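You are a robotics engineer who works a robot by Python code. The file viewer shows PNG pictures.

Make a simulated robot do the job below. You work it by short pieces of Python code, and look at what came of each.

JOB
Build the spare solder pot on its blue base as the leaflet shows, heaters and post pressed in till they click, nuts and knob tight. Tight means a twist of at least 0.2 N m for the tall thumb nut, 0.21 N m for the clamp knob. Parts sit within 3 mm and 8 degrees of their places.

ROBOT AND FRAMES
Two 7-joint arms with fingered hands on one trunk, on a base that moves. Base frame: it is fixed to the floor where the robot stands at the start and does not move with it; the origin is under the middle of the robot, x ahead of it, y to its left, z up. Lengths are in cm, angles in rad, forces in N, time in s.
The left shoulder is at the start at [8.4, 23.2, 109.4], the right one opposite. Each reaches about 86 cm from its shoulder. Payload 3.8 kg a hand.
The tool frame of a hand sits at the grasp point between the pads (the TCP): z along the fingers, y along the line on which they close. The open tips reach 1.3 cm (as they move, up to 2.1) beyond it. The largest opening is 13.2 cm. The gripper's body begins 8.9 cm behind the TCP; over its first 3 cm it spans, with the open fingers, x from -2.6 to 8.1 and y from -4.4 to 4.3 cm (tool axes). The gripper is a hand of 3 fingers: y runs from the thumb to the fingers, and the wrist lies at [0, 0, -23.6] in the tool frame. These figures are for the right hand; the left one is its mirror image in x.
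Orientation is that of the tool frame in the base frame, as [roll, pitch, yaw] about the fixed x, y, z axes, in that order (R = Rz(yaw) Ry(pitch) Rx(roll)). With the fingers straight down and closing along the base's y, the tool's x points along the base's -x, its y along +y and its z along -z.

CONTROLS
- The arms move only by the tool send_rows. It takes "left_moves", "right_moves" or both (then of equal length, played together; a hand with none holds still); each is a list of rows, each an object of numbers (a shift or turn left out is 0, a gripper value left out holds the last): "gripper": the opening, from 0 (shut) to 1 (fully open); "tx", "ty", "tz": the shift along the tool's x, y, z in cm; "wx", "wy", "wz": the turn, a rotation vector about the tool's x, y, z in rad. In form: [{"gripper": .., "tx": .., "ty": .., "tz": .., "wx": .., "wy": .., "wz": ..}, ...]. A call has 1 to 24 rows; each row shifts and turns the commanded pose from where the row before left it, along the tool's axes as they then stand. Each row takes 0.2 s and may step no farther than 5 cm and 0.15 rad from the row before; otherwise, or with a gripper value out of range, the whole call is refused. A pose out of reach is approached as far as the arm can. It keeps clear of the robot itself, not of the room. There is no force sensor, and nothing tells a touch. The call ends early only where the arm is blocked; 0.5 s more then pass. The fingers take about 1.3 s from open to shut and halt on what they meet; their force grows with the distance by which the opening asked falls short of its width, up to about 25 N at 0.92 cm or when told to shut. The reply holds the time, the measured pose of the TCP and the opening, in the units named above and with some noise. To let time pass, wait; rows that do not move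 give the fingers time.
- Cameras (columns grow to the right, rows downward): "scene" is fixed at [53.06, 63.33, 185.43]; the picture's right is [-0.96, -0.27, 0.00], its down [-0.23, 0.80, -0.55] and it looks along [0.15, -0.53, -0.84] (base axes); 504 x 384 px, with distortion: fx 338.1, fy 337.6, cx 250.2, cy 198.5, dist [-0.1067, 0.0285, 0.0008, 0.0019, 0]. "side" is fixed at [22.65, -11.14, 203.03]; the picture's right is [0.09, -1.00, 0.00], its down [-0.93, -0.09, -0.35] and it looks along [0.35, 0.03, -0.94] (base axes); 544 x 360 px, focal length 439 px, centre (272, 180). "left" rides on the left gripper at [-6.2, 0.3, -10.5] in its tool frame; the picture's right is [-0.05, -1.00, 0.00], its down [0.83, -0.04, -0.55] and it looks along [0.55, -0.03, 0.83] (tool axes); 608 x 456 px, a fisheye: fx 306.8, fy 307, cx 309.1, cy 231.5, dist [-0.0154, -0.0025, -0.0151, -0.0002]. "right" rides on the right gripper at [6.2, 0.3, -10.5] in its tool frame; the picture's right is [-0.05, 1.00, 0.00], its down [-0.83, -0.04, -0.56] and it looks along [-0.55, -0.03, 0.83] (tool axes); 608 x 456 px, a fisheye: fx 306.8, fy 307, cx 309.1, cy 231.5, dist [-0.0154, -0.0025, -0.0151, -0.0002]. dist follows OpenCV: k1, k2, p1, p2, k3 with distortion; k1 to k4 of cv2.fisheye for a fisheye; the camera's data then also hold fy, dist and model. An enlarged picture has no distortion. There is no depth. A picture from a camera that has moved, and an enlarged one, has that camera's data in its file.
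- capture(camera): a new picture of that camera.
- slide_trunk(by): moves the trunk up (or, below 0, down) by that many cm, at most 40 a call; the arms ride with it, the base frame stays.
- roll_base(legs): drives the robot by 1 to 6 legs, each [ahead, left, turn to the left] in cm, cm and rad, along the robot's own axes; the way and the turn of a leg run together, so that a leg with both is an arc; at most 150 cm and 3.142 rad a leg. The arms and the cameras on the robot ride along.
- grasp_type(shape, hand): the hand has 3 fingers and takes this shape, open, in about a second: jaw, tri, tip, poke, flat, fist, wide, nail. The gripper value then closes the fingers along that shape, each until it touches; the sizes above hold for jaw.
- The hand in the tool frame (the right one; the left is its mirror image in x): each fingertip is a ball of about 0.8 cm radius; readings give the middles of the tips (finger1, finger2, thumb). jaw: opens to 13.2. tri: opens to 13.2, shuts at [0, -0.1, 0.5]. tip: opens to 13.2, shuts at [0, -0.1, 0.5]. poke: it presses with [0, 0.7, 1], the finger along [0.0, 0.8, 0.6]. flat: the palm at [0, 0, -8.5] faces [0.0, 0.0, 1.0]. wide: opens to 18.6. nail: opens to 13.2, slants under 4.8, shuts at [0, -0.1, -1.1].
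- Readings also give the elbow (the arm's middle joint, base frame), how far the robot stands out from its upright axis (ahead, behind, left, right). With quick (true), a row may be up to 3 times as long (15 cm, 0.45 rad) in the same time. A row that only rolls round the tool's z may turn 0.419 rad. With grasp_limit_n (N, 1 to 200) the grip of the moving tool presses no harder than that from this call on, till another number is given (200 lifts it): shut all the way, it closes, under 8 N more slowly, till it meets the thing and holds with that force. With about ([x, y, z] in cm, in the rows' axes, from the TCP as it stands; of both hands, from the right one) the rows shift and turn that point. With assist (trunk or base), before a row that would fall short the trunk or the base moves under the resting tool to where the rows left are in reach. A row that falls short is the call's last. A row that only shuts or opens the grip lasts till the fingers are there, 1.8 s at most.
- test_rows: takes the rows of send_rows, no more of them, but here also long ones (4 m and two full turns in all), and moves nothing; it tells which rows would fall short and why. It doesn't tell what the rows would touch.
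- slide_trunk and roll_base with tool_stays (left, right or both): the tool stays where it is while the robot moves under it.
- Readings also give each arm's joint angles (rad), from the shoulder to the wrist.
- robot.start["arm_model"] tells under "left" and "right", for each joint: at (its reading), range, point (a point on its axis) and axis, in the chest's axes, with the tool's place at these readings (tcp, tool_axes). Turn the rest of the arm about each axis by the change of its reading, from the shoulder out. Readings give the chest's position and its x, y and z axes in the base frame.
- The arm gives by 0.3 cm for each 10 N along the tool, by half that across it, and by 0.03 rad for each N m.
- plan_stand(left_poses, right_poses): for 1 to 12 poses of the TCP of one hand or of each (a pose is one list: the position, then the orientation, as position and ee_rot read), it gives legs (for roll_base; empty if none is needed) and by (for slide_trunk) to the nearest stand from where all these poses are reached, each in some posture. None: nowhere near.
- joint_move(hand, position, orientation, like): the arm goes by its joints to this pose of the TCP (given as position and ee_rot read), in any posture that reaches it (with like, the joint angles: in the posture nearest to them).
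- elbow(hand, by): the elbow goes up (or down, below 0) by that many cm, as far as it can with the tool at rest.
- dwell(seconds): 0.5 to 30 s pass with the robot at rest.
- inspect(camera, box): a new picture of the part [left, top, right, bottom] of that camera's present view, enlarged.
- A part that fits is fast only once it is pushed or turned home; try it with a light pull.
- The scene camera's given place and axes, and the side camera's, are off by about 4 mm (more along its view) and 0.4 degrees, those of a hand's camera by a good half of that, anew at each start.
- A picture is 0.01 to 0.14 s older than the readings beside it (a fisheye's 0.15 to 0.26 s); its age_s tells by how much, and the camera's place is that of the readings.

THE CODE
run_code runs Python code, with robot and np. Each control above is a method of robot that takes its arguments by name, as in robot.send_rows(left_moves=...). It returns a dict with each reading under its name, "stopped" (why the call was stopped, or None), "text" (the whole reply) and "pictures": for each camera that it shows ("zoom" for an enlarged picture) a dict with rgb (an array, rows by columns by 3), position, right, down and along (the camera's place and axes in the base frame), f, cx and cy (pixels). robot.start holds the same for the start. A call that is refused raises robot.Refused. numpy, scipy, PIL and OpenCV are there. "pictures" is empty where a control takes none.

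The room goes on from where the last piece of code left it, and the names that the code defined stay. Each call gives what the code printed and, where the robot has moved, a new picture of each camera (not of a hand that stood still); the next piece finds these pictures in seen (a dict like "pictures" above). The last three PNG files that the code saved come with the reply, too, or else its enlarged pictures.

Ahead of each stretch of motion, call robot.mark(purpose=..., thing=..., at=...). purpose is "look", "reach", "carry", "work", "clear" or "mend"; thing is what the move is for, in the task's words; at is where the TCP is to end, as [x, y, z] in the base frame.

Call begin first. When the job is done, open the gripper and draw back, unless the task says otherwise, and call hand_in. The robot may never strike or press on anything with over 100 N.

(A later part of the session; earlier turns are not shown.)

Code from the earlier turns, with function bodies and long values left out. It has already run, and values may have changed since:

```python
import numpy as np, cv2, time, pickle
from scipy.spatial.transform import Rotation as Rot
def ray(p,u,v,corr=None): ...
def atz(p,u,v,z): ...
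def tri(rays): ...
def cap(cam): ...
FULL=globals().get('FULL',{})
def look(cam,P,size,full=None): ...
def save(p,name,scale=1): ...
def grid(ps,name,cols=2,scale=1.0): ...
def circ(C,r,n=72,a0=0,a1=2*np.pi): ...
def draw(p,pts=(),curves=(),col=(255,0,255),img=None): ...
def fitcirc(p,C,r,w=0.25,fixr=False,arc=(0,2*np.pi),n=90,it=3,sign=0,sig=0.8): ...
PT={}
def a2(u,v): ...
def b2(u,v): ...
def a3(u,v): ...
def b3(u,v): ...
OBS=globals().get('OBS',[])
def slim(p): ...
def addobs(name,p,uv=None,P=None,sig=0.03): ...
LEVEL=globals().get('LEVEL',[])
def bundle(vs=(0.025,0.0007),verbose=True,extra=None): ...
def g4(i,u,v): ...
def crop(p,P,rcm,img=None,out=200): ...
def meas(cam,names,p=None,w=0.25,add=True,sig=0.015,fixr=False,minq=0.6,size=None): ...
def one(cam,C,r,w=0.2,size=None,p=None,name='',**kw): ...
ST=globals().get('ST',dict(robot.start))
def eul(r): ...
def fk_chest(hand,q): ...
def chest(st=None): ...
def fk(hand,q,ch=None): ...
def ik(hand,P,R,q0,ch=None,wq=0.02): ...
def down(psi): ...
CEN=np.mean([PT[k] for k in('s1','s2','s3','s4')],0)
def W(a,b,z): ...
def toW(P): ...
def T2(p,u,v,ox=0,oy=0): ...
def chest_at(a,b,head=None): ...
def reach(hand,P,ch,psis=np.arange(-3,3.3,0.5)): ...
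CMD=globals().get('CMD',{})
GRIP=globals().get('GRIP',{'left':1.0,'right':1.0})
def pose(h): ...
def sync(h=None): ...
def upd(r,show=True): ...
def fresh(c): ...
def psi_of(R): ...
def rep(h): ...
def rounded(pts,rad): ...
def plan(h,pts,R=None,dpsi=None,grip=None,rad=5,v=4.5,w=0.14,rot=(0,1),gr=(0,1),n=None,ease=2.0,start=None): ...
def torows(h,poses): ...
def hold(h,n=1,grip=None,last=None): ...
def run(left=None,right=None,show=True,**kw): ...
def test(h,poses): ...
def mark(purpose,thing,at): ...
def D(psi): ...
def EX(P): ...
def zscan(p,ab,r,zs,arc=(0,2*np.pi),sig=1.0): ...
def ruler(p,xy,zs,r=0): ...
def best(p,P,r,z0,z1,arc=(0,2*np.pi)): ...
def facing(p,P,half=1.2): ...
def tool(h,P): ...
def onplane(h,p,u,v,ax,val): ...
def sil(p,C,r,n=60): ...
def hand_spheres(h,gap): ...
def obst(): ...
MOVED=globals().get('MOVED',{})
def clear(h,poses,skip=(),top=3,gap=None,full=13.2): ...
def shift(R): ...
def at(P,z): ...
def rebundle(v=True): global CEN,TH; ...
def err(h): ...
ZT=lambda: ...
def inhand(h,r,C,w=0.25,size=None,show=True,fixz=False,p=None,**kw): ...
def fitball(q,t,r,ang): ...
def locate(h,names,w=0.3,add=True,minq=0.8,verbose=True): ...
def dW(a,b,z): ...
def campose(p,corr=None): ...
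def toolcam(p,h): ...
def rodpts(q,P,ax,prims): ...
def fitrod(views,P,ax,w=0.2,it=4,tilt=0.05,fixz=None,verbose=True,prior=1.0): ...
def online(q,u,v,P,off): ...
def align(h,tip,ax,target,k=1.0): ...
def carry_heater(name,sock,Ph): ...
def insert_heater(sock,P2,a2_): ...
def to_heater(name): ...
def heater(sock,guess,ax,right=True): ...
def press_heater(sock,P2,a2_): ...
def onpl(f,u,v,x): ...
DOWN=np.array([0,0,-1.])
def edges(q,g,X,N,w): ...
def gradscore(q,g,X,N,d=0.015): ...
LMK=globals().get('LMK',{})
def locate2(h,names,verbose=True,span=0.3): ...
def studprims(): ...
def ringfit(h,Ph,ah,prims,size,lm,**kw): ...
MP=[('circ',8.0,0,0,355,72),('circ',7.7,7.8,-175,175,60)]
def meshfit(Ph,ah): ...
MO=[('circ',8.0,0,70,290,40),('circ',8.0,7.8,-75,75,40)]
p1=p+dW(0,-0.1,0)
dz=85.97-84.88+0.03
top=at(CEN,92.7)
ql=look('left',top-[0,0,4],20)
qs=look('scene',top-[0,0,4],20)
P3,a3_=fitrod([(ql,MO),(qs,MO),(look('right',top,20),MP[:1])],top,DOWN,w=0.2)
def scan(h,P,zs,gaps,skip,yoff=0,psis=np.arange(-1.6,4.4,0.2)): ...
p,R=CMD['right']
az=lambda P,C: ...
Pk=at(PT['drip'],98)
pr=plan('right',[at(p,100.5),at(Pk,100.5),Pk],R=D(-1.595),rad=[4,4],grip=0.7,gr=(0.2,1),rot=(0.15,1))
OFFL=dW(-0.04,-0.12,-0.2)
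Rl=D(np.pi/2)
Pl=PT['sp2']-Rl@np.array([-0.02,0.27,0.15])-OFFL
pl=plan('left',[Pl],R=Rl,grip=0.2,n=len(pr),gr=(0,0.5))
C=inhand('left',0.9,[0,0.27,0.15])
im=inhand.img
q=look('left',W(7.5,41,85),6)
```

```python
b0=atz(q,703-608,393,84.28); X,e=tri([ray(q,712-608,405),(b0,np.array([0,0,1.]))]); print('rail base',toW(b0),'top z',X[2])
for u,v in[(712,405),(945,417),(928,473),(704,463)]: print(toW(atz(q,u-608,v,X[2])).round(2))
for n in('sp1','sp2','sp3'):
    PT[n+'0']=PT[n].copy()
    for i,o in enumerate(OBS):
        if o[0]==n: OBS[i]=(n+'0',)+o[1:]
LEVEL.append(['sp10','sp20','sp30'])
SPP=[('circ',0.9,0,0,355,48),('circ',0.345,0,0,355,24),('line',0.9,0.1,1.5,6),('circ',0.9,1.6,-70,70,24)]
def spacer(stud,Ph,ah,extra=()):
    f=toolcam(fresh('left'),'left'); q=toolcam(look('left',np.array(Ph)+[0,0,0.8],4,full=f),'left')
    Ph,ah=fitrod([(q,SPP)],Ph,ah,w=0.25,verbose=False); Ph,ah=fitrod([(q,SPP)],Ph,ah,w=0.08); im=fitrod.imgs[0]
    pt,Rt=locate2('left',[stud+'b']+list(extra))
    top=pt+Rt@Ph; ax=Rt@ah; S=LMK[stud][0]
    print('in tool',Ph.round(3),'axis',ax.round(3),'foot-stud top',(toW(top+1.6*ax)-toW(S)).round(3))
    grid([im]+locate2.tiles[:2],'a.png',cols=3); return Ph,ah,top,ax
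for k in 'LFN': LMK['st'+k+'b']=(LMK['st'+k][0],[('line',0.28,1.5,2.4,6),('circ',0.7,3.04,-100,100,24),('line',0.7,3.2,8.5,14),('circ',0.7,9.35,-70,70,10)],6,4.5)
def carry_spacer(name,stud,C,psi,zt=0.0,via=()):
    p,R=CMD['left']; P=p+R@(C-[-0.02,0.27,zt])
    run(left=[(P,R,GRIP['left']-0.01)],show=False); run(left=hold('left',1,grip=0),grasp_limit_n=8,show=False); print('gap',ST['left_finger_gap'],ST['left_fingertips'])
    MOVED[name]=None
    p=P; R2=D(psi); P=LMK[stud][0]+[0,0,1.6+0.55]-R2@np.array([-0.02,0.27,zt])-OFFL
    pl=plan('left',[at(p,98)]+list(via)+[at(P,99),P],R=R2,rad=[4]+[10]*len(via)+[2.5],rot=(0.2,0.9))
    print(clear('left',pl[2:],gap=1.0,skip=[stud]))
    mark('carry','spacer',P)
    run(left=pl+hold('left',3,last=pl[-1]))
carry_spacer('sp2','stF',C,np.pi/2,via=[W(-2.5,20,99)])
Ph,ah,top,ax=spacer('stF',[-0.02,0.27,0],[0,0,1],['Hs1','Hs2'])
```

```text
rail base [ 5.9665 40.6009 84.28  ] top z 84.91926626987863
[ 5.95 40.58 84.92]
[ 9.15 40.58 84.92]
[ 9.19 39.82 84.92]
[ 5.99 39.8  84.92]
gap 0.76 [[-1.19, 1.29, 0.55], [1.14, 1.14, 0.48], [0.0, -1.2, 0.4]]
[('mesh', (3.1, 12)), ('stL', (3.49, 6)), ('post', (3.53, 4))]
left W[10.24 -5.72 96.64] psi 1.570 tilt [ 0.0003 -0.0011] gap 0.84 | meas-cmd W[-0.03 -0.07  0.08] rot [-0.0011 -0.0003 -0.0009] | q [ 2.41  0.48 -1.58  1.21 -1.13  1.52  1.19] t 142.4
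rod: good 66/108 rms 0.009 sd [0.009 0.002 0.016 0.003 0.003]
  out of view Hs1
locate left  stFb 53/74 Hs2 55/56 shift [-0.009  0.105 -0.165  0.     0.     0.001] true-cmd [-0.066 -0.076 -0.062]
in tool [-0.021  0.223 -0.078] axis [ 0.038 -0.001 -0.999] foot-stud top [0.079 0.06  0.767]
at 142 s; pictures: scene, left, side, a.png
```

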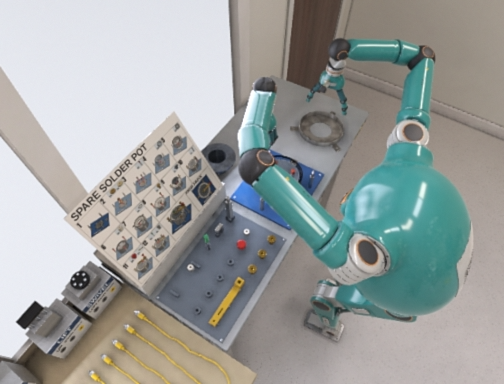

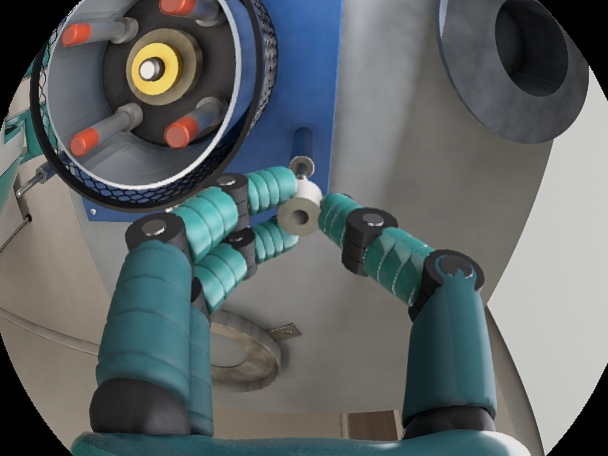

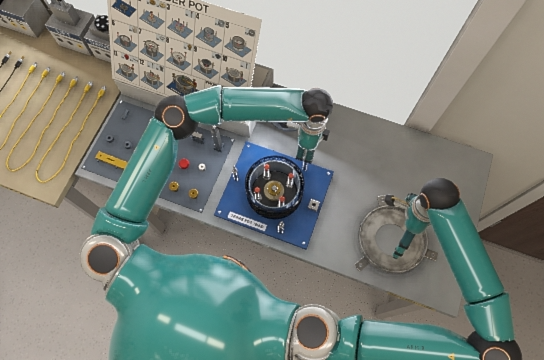

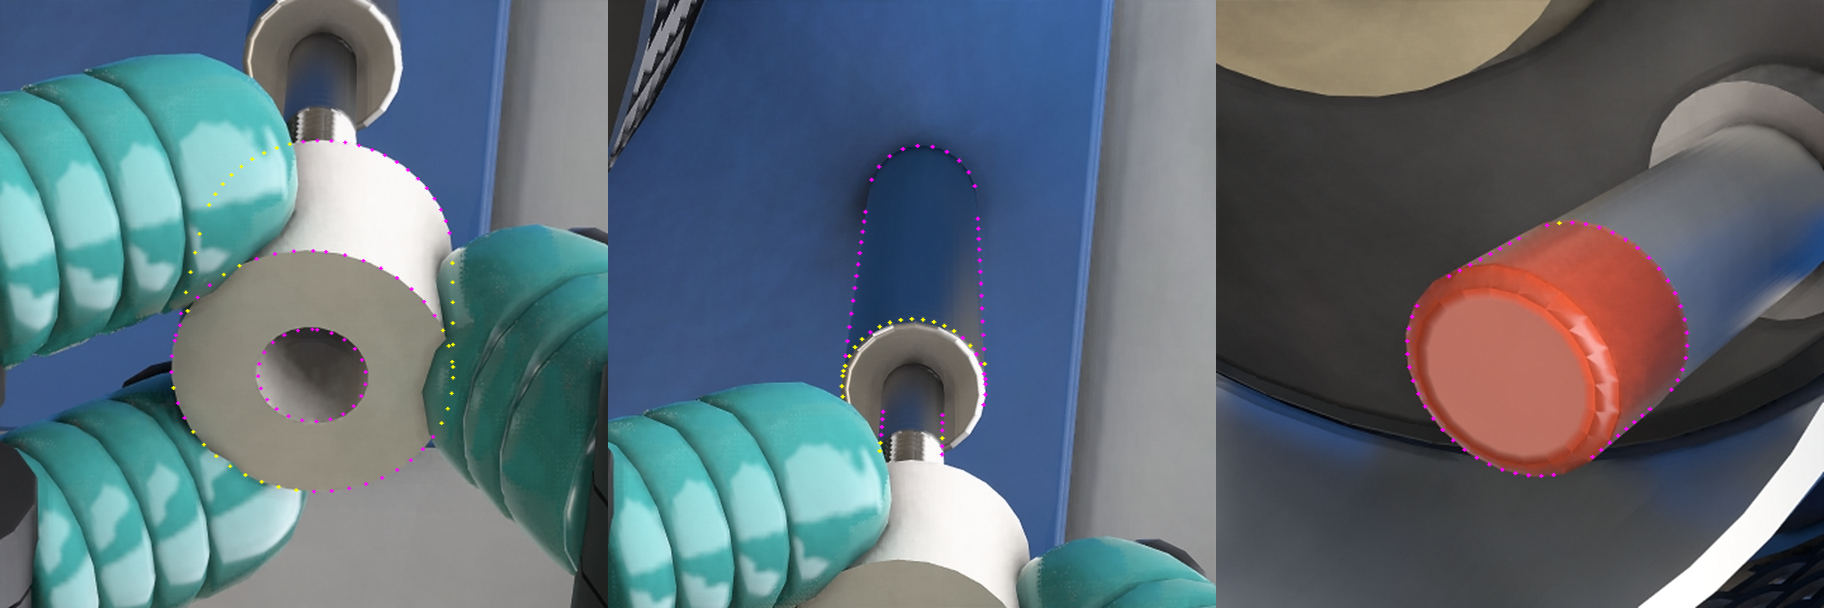

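```python
def put_spacer(stud,Ph,ah,top,ax,extra):
    S=LMK[stud][0]
    Pn,Rn=align('left',top+1.6*ax,ax,S+[0,0,0.12],k=0.8)
    mark('carry','spacer',Pn-[0,0,3.1])
    pl=plan('left',[Pn],R=Rn,n=2,ease=1); run(left=pl+hold('left',3,last=pl[-1]),show=False)
    Ph,ah,top,ax=spacer(stud,Ph,ah,extra); d=S-(top+1.6*ax)
    if np.hypot(*d[:2])>0.2: print('too far'); return Ph,ah,top,ax
    p,R=CMD['left']; p1=p+at(d,0)*0.8
    pl=[(p1+[0,0,z],R,0) for z in(d[2]*0.3,d[2]-0.15,d[2]-0.5,d[2]-1.1,d[2]-1.8,d[2]-2.5,d[2]-2.95)]
    run(left=pl+hold('left',2,last=pl[-1]),show=False)
    return spacer(stud,Ph,ah,extra)
Ph,ah,top,ax=put_spacer('stF',Ph,ah,top,ax,['Hs2','Hs3'])
```

```text
rod: good 67/108 rms 0.009 sd [0.01  0.002 0.018 0.003 0.003]
locate left  stFb 56/74 Hs2 54/56 Hs3 53/56 shift [-0.026  0.01   0.082  0.     0.001  0.001] true-cmd [-0.094 -0.118 -0.005]
in tool [-0.017  0.225 -0.066] axis [ 0.009 -0.    -1.   ] foot-stud top [-0.028 -0.045  0.162]
rod: good 58/108 rms 0.008 sd [0.011 0.002 0.02  0.003 0.003]
locate left  stFb 36/74 Hs2 54/56 Hs3 45/56 shift [ 0.082  0.008 -0.019  0.001 -0.001  0.001] true-cmd [-0.119 -0.175 -0.02 ]
in tool [ 0.001  0.227 -0.032] axis [ 0.01  0.   -1.  ] foot-stud top [-0.03  -0.083 -2.999]
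at 145 s; pictures: scene, left, side, a.png
```

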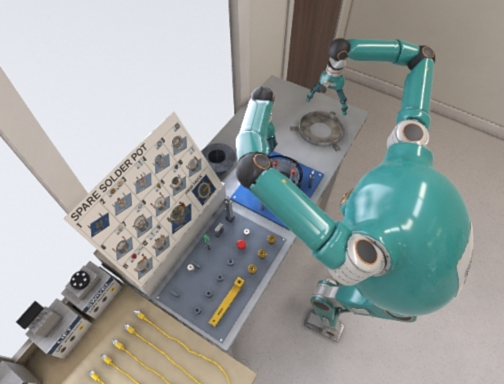

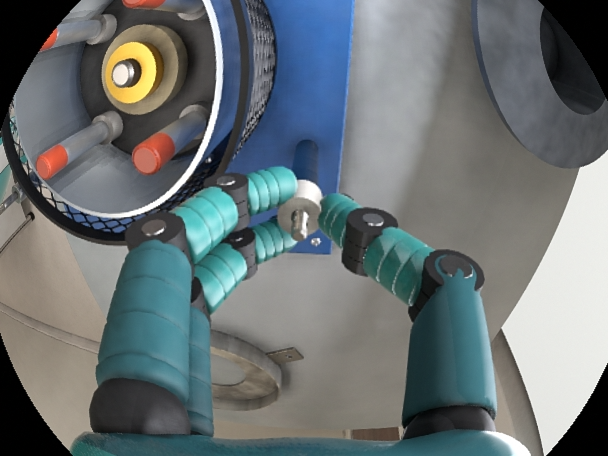

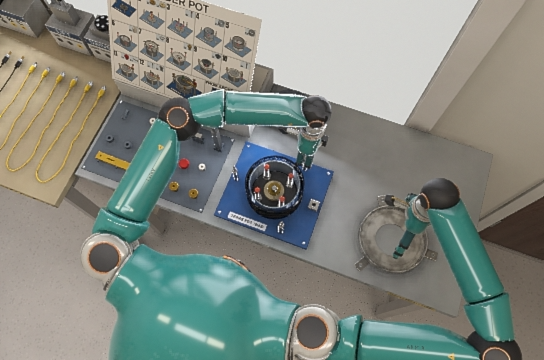

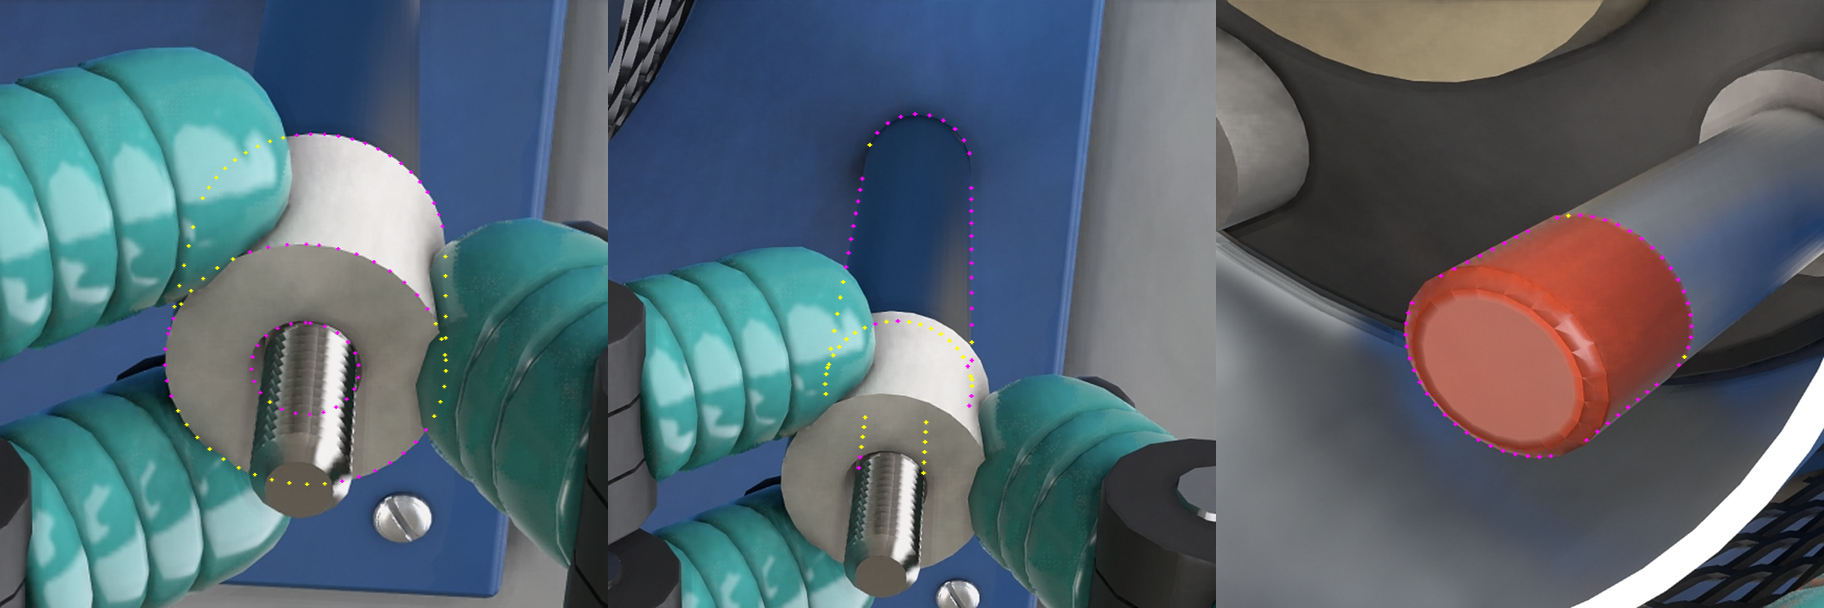

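```python
def boxclear(h,P,R,gap,box):
    S=hand_spheres(h,gap); tf=gap/2+0.8; tt=gap/2+0.9
    S=np.vstack([S]+[[x+dx,tf+0.2,1.25,0.22] for x in(1.2,-1.2) for dx in(-.3,.3)]+[[dx,-tt-0.2,1.25,0.22] for dx in(-.35,.35)])
    X=np.array([toW(x) for x in S[:,:3]@R.T+P]); lo,hi=np.array(box[0]),np.array(box[1])
    return (np.linalg.norm(np.maximum(0,np.maximum(lo-X,X-hi)),axis=1)-S[:,3]).min()
RAIL=([5.95,39.8,80],[9.2,40.6,84.95])
for psi in list(np.arange(-1.8,-1.0,0.1))+list(np.arange(0.7,1.5,0.1)):
    R=D(psi); P=PT['sp1']-R@np.array([0,0.27,0.1])
    print(round(psi,1),[round(boxclear('left',P,R,g,RAIL),2) for g in(2.4,1.6,0.8)],clear('left',[(P+[0,0,z],R,2.4/13.2) for z in(6,4,2,0)],skip=['sp1']+[k for k in obst() if k.startswith('rail1')],top=2))
```

```text
-1.8 [np.float64(-0.23), np.float64(-0.3), np.float64(-0.3)] [('leaflet', (0.66, 2)), ('probe', (2.76, 3))]
-1.7 [np.float64(-0.15), np.float64(-0.3), np.float64(-0.3)] [('leaflet', (0.7, 2)), ('probe', (2.66, 3))]
-1.6 [np.float64(-0.05), np.float64(-0.26), np.float64(-0.28)] [('leaflet', (0.78, 2)), ('probe', (2.64, 3))]
-1.5 [np.float64(0.08), np.float64(-0.18), np.float64(-0.25)] [('leaflet', (0.75, 2)), ('probe', (2.7, 3))]
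-1.4 [np.float64(0.23), np.float64(-0.06), np.float64(-0.2)] [('leaflet', (0.68, 2)), ('probe', (2.84, 3))]
-1.3 [np.float64(0.06), np.float64(0.08), np.float64(-0.12)] [('leaflet', (0.65, 2)), ('probe', (3.07, 3))]
-1.2 [np.float64(-0.11), np.float64(-0.01), np.float64(-0.02)] [('leaflet', (0.66, 2)), ('probe', (3.39, 3))]
-1.1 [np.float64(-0.24), np.float64(-0.15), np.float64(-0.01)] [('leaflet', (0.7, 2)), ('probe', (3.77, 3))]
0.7 [np.float64(-0.19), np.float64(-0.29), np.float64(-0.28)] [('leaflet', (0.65, 3)), ('probe', (4.21, 2))]
0.8 [np.float64(-0.08), np.float64(-0.24), np.float64(-0.24)] [('leaflet', (0.85, 2)), ('probe', (4.72, 3))]
0.9 [np.float64(0.04), np.float64(-0.16), np.float64(-0.18)] [('leaflet', (0.55, 2)), ('probe', (5.2, 3))]
1.0 [np.float64(0.15), np.float64(-0.05), np.float64(-0.09)] [('leaflet', (0.29, 2)), ('h3', (5.45, 3))]
1.1 [np.float64(0.28), np.float64(0.08), np.float64(0.03)] [('leaflet', (0.07, 3)), ('h3', (5.33, 3))]
1.2 [np.float64(0.2), np.float64(0.08), np.float64(-0.04)] [('leaflet', (-0.14, 3)), ('h3', (5.24, 3))]
1.3 [np.float64(0.03), np.float64(-0.05), np.float64(-0.13)] [('leaflet', (-0.31, 2)), ('h3', (5.19, 3))]
1.4 [np.float64(-0.12), np.float64(-0.16), np.float64(-0.2)] [('leaflet', (-0.42, 2)), ('h3', (5.18, 3))]
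at 145 s; pictures: none, as the robot has not moved
```

```python
MOVED['spF']=(9.96,-5.75,0.9,92.85)
def leave(h,grip,thing,dz=0):
    p,R=CMD[h]; mark('clear',thing,p)
    run(**{h:[(p+[0,0,dz],R,grip)]},show=False)
leave('left',0.18,'spacer')
p=CMD['left'][0]; R=D(1.1); Pg=PT['sp1']+dW(-0.15,0.22,0)-R@np.array([-0.02,0.27,0.15])-OFFL; P=Pg+[0,0,1.6]
print([round(boxclear('left',Pg+OFFL,R,g,RAIL),2) for g in(2.4,1.6,0.8)])
pl=plan('left',[at(p,99),W(-2.5,20,99.5),W(3,38,97),at(P,93),P],R=R,rad=[3,10,6,3],rot=(0.3,0.85))
print(clear('left',pl[2:],skip=['sp1']))
mark('reach','spacer',Pg)
r=run(left=pl+hold('left',3,last=pl[-1])); print(ST['left_fingertips'])
fresh('left'); C=inhand('left',0.9,R.T@(PT['sp1']-P-OFFL)); im=inhand.img
f=toolcam(FULL['left'],'left'); q=toolcam(look('left',np.array([0,-5,-4.5]),5,full=f),'left'); save(q,'a.png')
```

```text
[np.float64(0.26), np.float64(0.14), np.float64(0.18)]
[('leaflet', (0.1, 14)), ('rail1_8.6', (1.67, 14)), ('rail1_6.2', (1.75, 14))]
left W[ 8.22 42.02 87.87] psi 1.104 tilt [ 0.0019 -0.0003] gap 2.37 | meas-cmd W[ 0.04 -0.14  0.05] rot [-0.0003 -0.0019  0.0039] | q [ 2.03  1.65 -1.62  1.74 -1.34  1.39  0.03] t 150.7
[[-1.22, 2.01, 0.42], [1.17, 2.02, 0.44], [0.02, -2.16, 0.42]]
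in left tool [0.216 0.109 1.837] rms 0.002 good 1.00
at 151 s; pictures: scene, left, side, a.png
```

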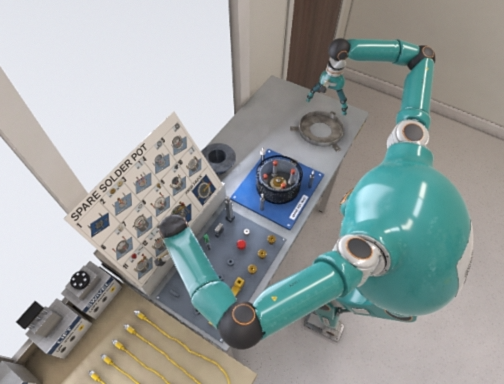

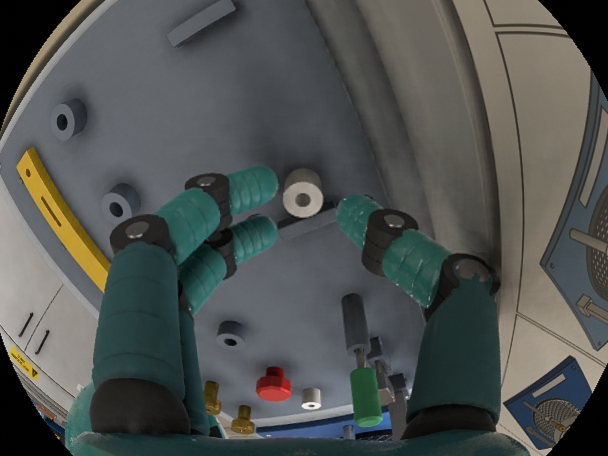

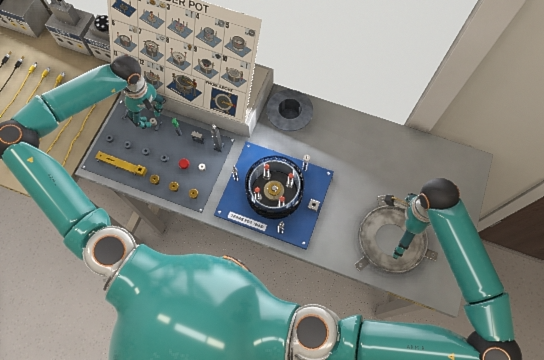

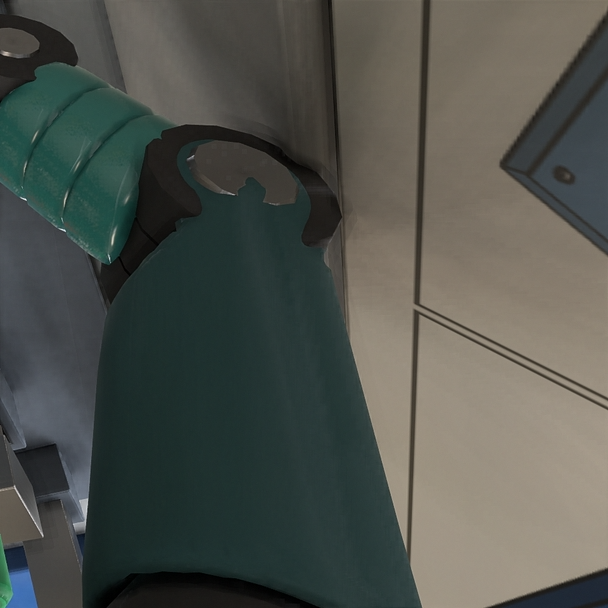

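```python
pt,Rt=locate('left',['sp1'],add=False)
for u,v in[(342,215),(245,172)]:
    X=onpl(q,u,v,-1.12); print(X.round(2),toW(pt+Rt@X).round(2))
qs=look('side',W(13.5,39.5,92),10); qc=look('scene',W(13.5,39.5,92),10); grid([qs,qc],'a.png',scale=1.4)
```

```text
locate left n 1 cam shift [ 0.111  0.057 -0.032  0.    -0.     0.   ] | true-read [ 0.03   0.083 -0.183] true-cmd [ 0.065 -0.06  -0.13 ] cost 0.4
[-1.12 -5.59 -5.03] [13.74 40.59 92.73]
[-1.12 -4.9  -4.41] [13.12 40.9  92.1 ]
at 151 s; pictures: a.png
```

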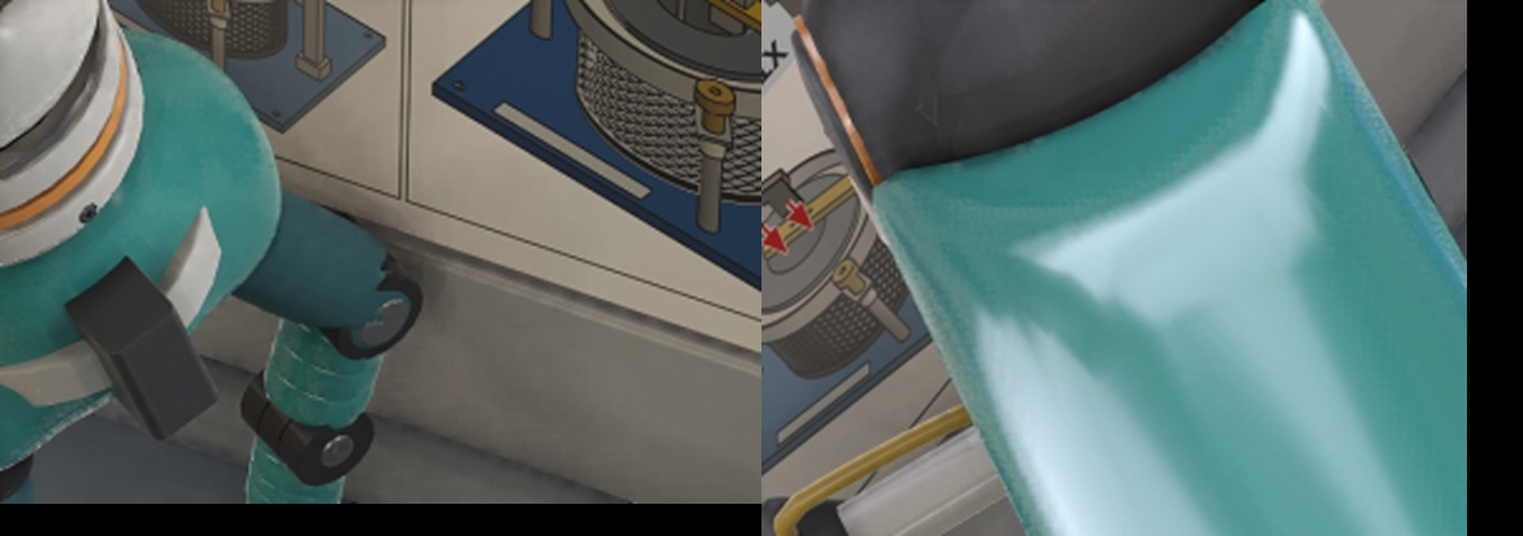

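```python
p,R=CMD['left']; bdir=dW(0,1,0); R2=Rot.from_rotvec(-0.05*bdir).as_matrix()@R; print('tool z',toW(W(0,0,0)+R2[:,2]))
P=p+R@(C-[0.2,0.08,0.15])
mark('reach','spacer',P)
pl=plan('left',[P],R=R2,n=3,ease=1,rot=(0,0.5),grip=0.17)
r=run(left=pl+hold('left',2,last=pl[-1])); print(ST['left_fingertips'])
fresh('left'); C=inhand('left',0.9,[0.2,0.08,0.15]); save(inhand.img,'a.png')
```

```text
tool z [ 0.05    0.     -0.9988]
left W[ 8.13 41.97 86.18] psi 1.097 tilt [ 0.0472 -0.0175] gap 2.35 | meas-cmd W[-0.03 -0.2   0.05] rot [-0.0041  0.001  -0.0026] | q [ 1.99  1.67 -1.63  1.79 -1.38  1.3   0.05] t 151.8
[[-1.22, 2.01, 0.42], [1.18, 1.95, 0.47], [0.02, -2.16, 0.42]]
in left tool [0.148 0.157 0.123] rms 0.010 good 1.00
at 152 s; pictures: scene, left, side, a.png
```

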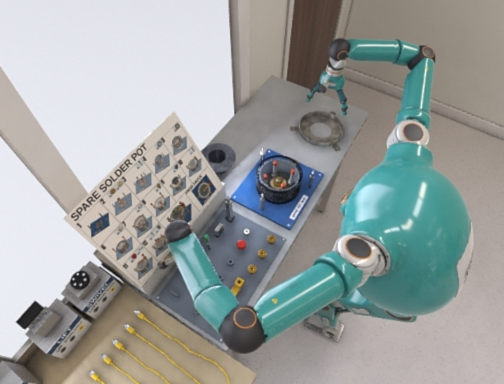

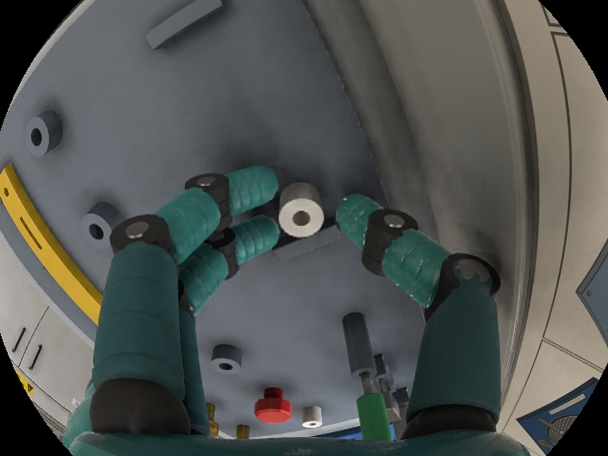

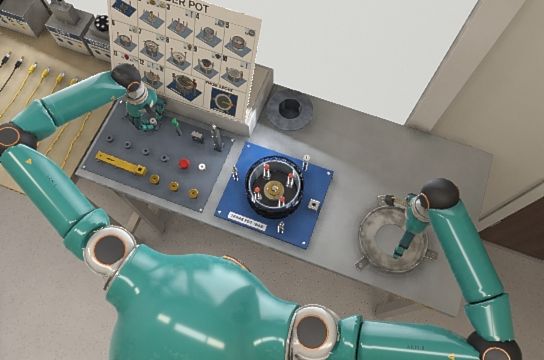

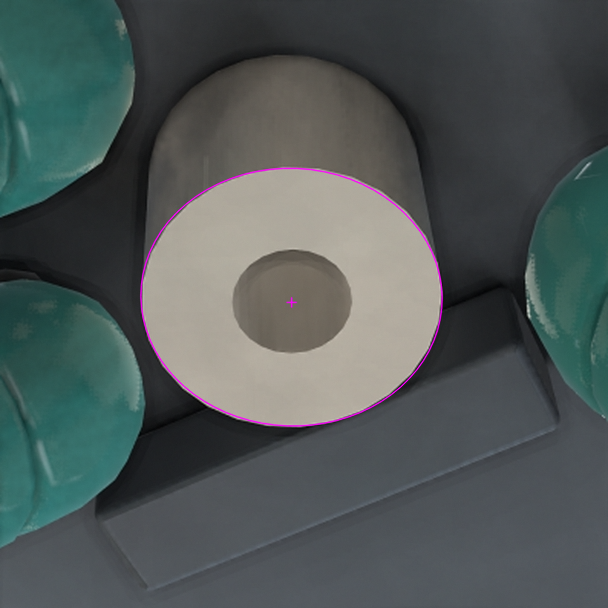

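```python
run(left=hold('left',1,grip=0),grasp_limit_n=8,show=False); print('gap',ST['left_finger_gap'],ST['left_fingertips'])
MOVED['sp1']=None
p=CMD['left'][0]; R2=D(np.pi/2); OFFL=dW(-0.06,-0.12,-0.08)
P=LMK['stN'][0]+[0,0,1.6+0.5]-R2@np.array([-0.02,0.23,0.1])-OFFL
pl=plan('left',[p+dW(-0.1,0,2),W(4,41,98),W(-4,20,99),at(P,99),P],R=R2,rad=[1,4,10,2.5],rot=(0.2,0.9))
print(clear('left',pl,gap=1.0,skip=['stN']))
mark('carry','spacer',P)
run(left=pl+hold('left',3,last=pl[-1]))
Ph,ah,top,ax=spacer('stN',[-0.02,0.23,0.1],[0,0,1],['Hs2','Hs3'])
```

```text
gap 0.88 [[-1.21, 1.22, 0.55], [1.22, 1.26, 0.48], [0.01, -1.29, 0.34]]
[('leaflet', (0.86, 0)), ('rail1_6.2', (1.01, 0)), ('rail1_6.8', (1.03, 0))]
left W[-9.85 -6.   96.69] psi 1.566 tilt [-0.0021 -0.0015] gap 0.90 | meas-cmd W[-0.18 -0.35  0.2 ] rot [-0.0015  0.0021 -0.0049] | q [ 2.57  0.58 -1.51  1.92 -1.06  1.32  1.79] t 156.9
rod: good 64/108 rms 0.008 sd [0.011 0.002 0.02  0.003 0.003]
locate left  stNb 54/74 Hs2 49/56 Hs3 52/56 shift [-0.094  0.036 -0.089 -0.    -0.001 -0.002] true-cmd [-0.074 -0.219  0.04 ]
in tool [0.029 0.198 0.036] axis [ 0.015 -0.036 -0.999] foot-stud top [ 0.057 -0.196  0.686]
at 157 s; pictures: scene, left, side, a.png
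```

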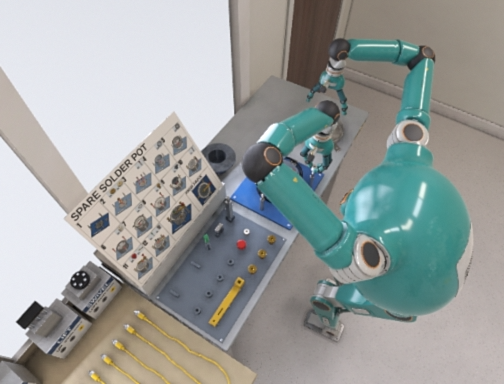

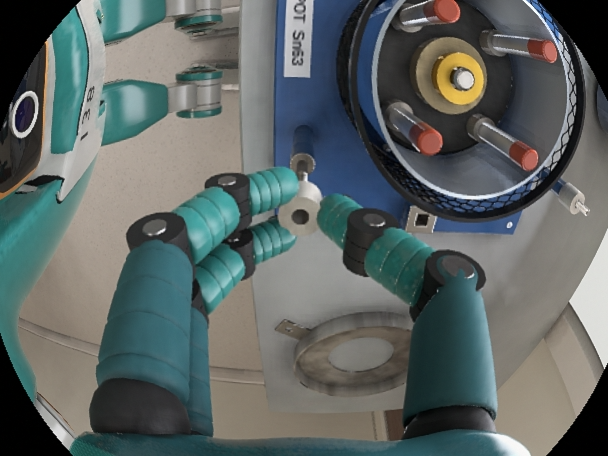

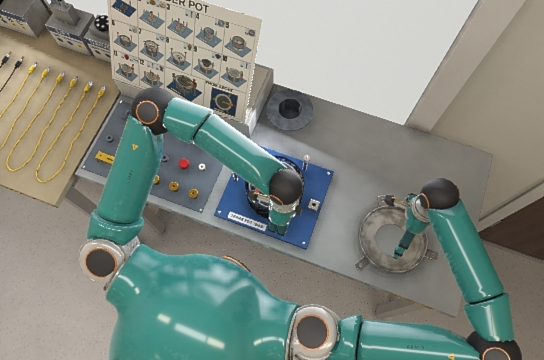

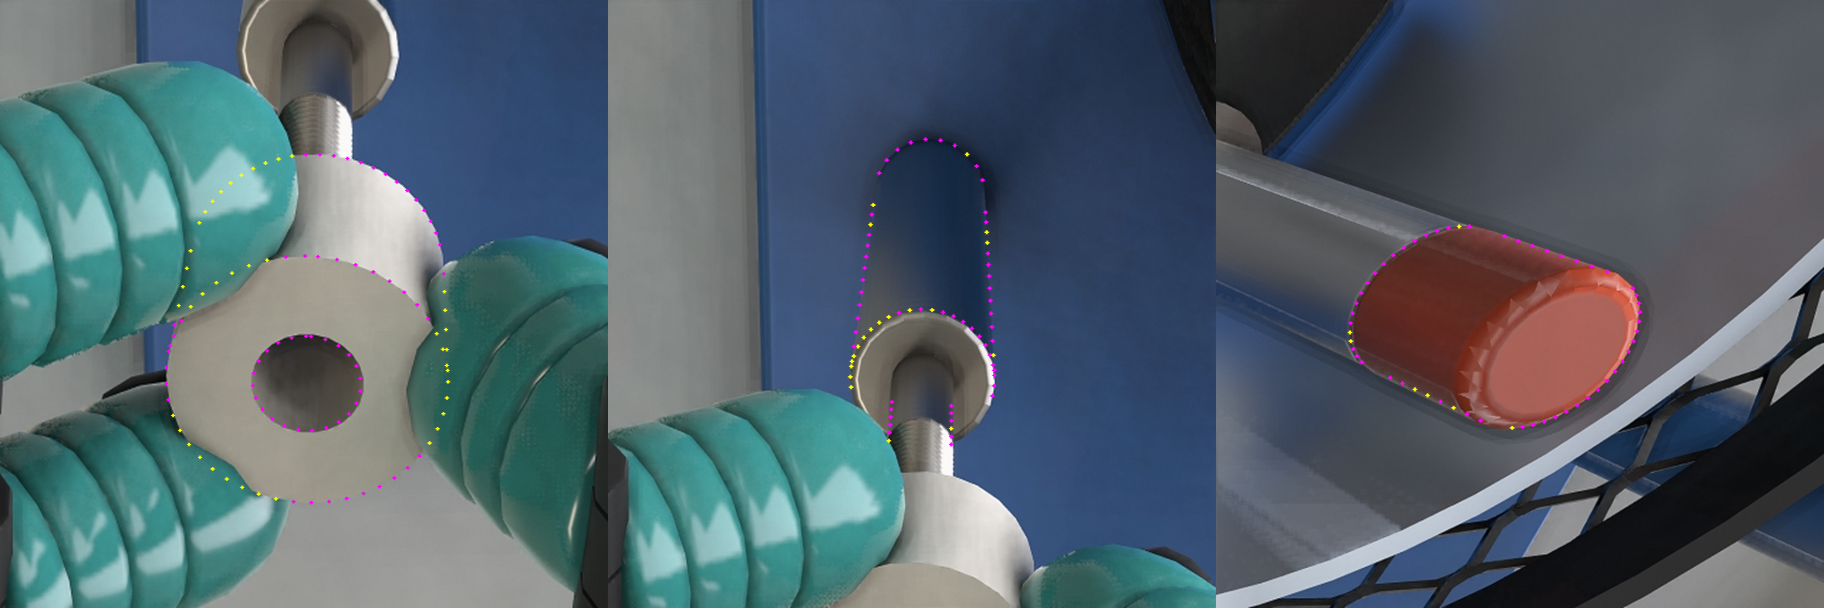

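```python
Ph,ah,top,ax=put_spacer('stN',Ph,ah,top,ax,['Hs2','Hs3'])
```

```text
rod: good 65/108 rms 0.008 sd [0.009 0.002 0.016 0.003 0.003]
locate left  stNb 52/74 Hs2 53/56 Hs3 47/56 shift [-0.052  0.04  -0.061 -0.001 -0.001 -0.001] true-cmd [-0.005 -0.113  0.019]
in tool [0.042 0.199 0.065] axis [ 0.004 -0.004 -1.   ] foot-stud top [0.066 0.1   0.072]
rod: good 53/108 rms 0.009 sd [0.012 0.003 0.021 0.003 0.004]
locate left  stNb 39/74 Hs2 50/56 Hs3 53/56 shift [ 0.068  0.109 -0.006  0.001 -0.    -0.001] true-cmd [-0.022 -0.169  0.016]
in tool [0.054 0.174 0.065] axis [-0.02   0.014 -1.   ] foot-stud top [-0.023 -0.031 -2.953]
at 160 s; pictures: scene, left, side, a.png
```

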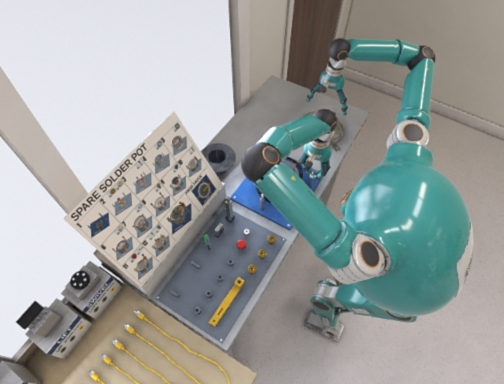

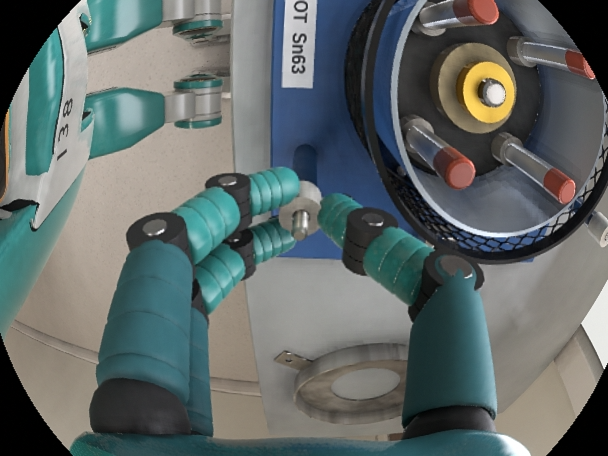

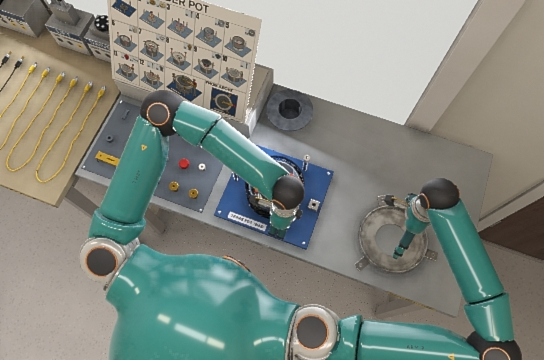

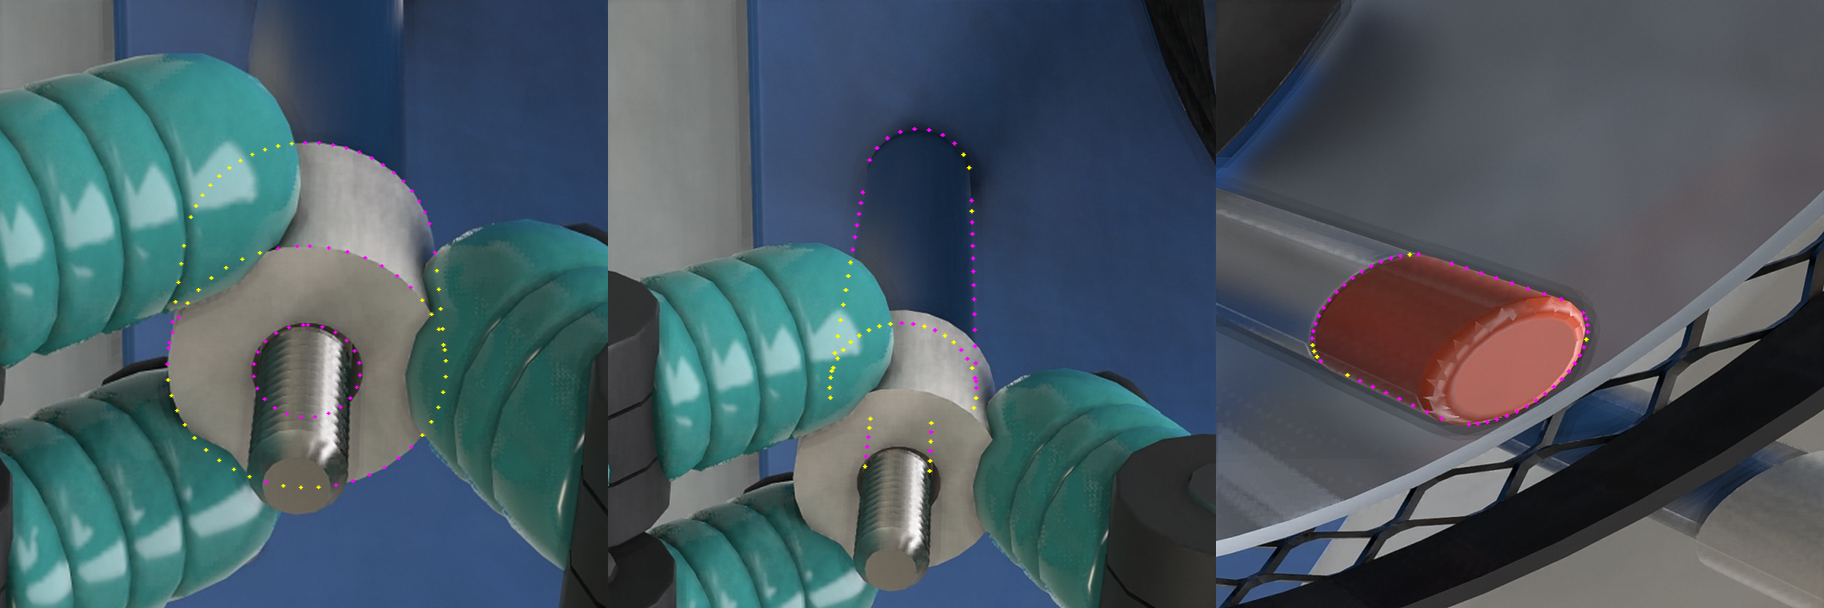

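```python
MOVED['spN']=(-9.96,-5.75,0.9,92.85)
leave('left',0.18,'spacer')
OFFL=dW(0.0,-0.14,-0.15)
p=CMD['left'][0]; R=D(2.05); P=PT['sp3']-R@np.array([-0.02,0.27,0.15])-OFFL
pl=plan('left',[at(p,99),W(-5,12,99.5),at(P,98),P],R=R,rad=[3,8,4],rot=(0.15,0.65),grip=0.19)
print(clear('left',pl[2:],skip=['sp3']))
mark('reach','spacer',P)
r=run(left=pl+hold('left',2,last=pl[-1]))
fresh('left'); C=inhand('left',0.9,[0,0.27,0.15]); save(inhand.img,'a.png')
```

```text
[('skim', (1.58, 10)), ('knob', (2.51, 10)), ('post', (2.62, 9))]
left W[-0.15 22.08 86.03] psi 2.052 tilt [-0.0029 -0.0037] gap 2.57 | meas-cmd W[-0.09 -0.27 -0.14] rot [-0.0037  0.0029  0.0019] | q [ 2.24  1.38 -1.76  2.21 -1.39  1.26  1.71] t 164.2
in left tool [-0.045  0.202  0.234] rms 0.002 good 1.00
at 164 s; pictures: scene, left, side, a.png
```

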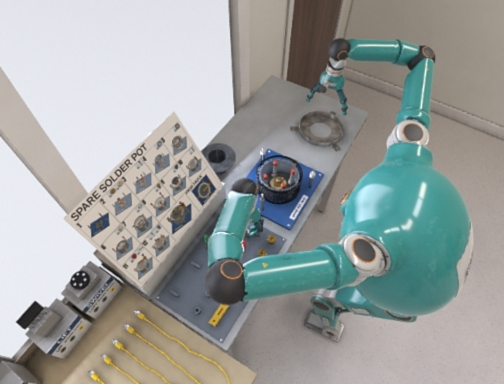

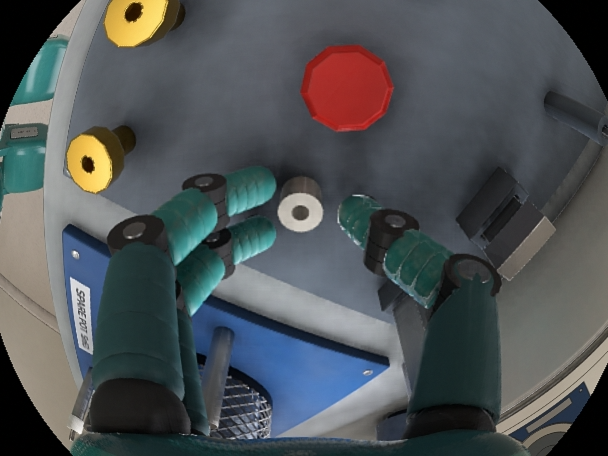

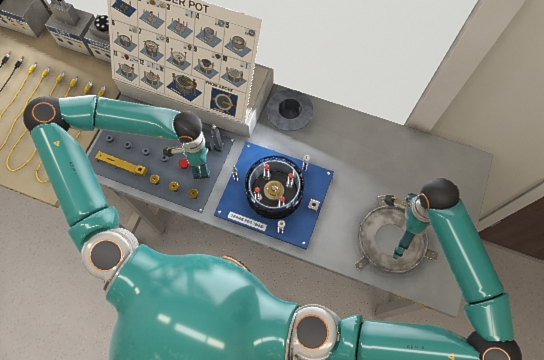

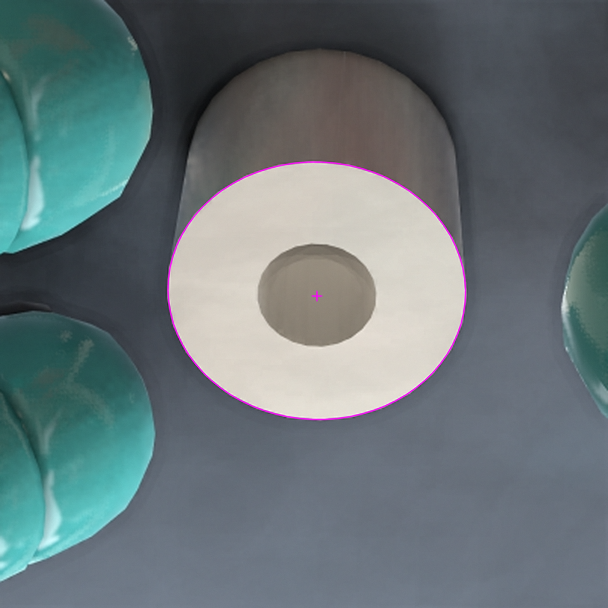

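```python
pt,Rt=locate('left',['sp3'],add=False)
KEEP={'n3':look('left',PT['n3']-[0,0,1.2],5),'knob':look('left',PT['knob'],4.5),'skim':look('left',PT['skim']-[0,0,2],7),'n2':look('left',PT['n2']-[0,0,1.2],5)}
grid(list(KEEP.values()),'b.png',cols=2)
OFFL=dW(-0.04,-0.15,-0.05)
carry_spacer('sp3','stL',C,1.8,zt=0.05)
Ph,ah,top,ax=spacer('stL',[-0.02,0.23,0.05],[0,0,1],['Hs1','Hs2'])
```

```text
locate left n 1 cam shift [ 0.184  0.013  0.006  0.    -0.     0.   ] | true-read [0.04  0.062 0.045] true-cmd [-0.046 -0.205 -0.092] cost 0.8
gap 0.91 [[-1.26, 1.26, 0.53], [1.21, 1.26, 0.47], [0.02, -1.1, 0.39]]
[('post', (2.26, 0)), ('mesh', (3.15, 5)), ('shL', (4.02, 5))]
left W[ 0.27 11.45 96.46] psi 1.800 tilt [ 0.0006 -0.001 ] gap 0.85 | meas-cmd W[-0.03 -0.25 -0.  ] rot [-0.001  -0.0006 -0.0001] | q [ 2.45  1.1  -1.61  2.03 -1.13  1.42  1.6 ] t 168.5
rod: good 64/108 rms 0.009 sd [0.01  0.002 0.017 0.003 0.003]
locate left  stLb 49/74 Hs1 54/56 Hs2 49/56 shift [ 0.087 -0.094 -0.071  0.001 -0.     0.   ] true-cmd [-0.042 -0.224 -0.118]
in tool [-0.005  0.326  0.043] axis [ 0.053  0.001 -0.999] foot-stud top [ 0.028 -0.077  0.492]
at 169 s; pictures: scene, left, side, b.png, a.png
```

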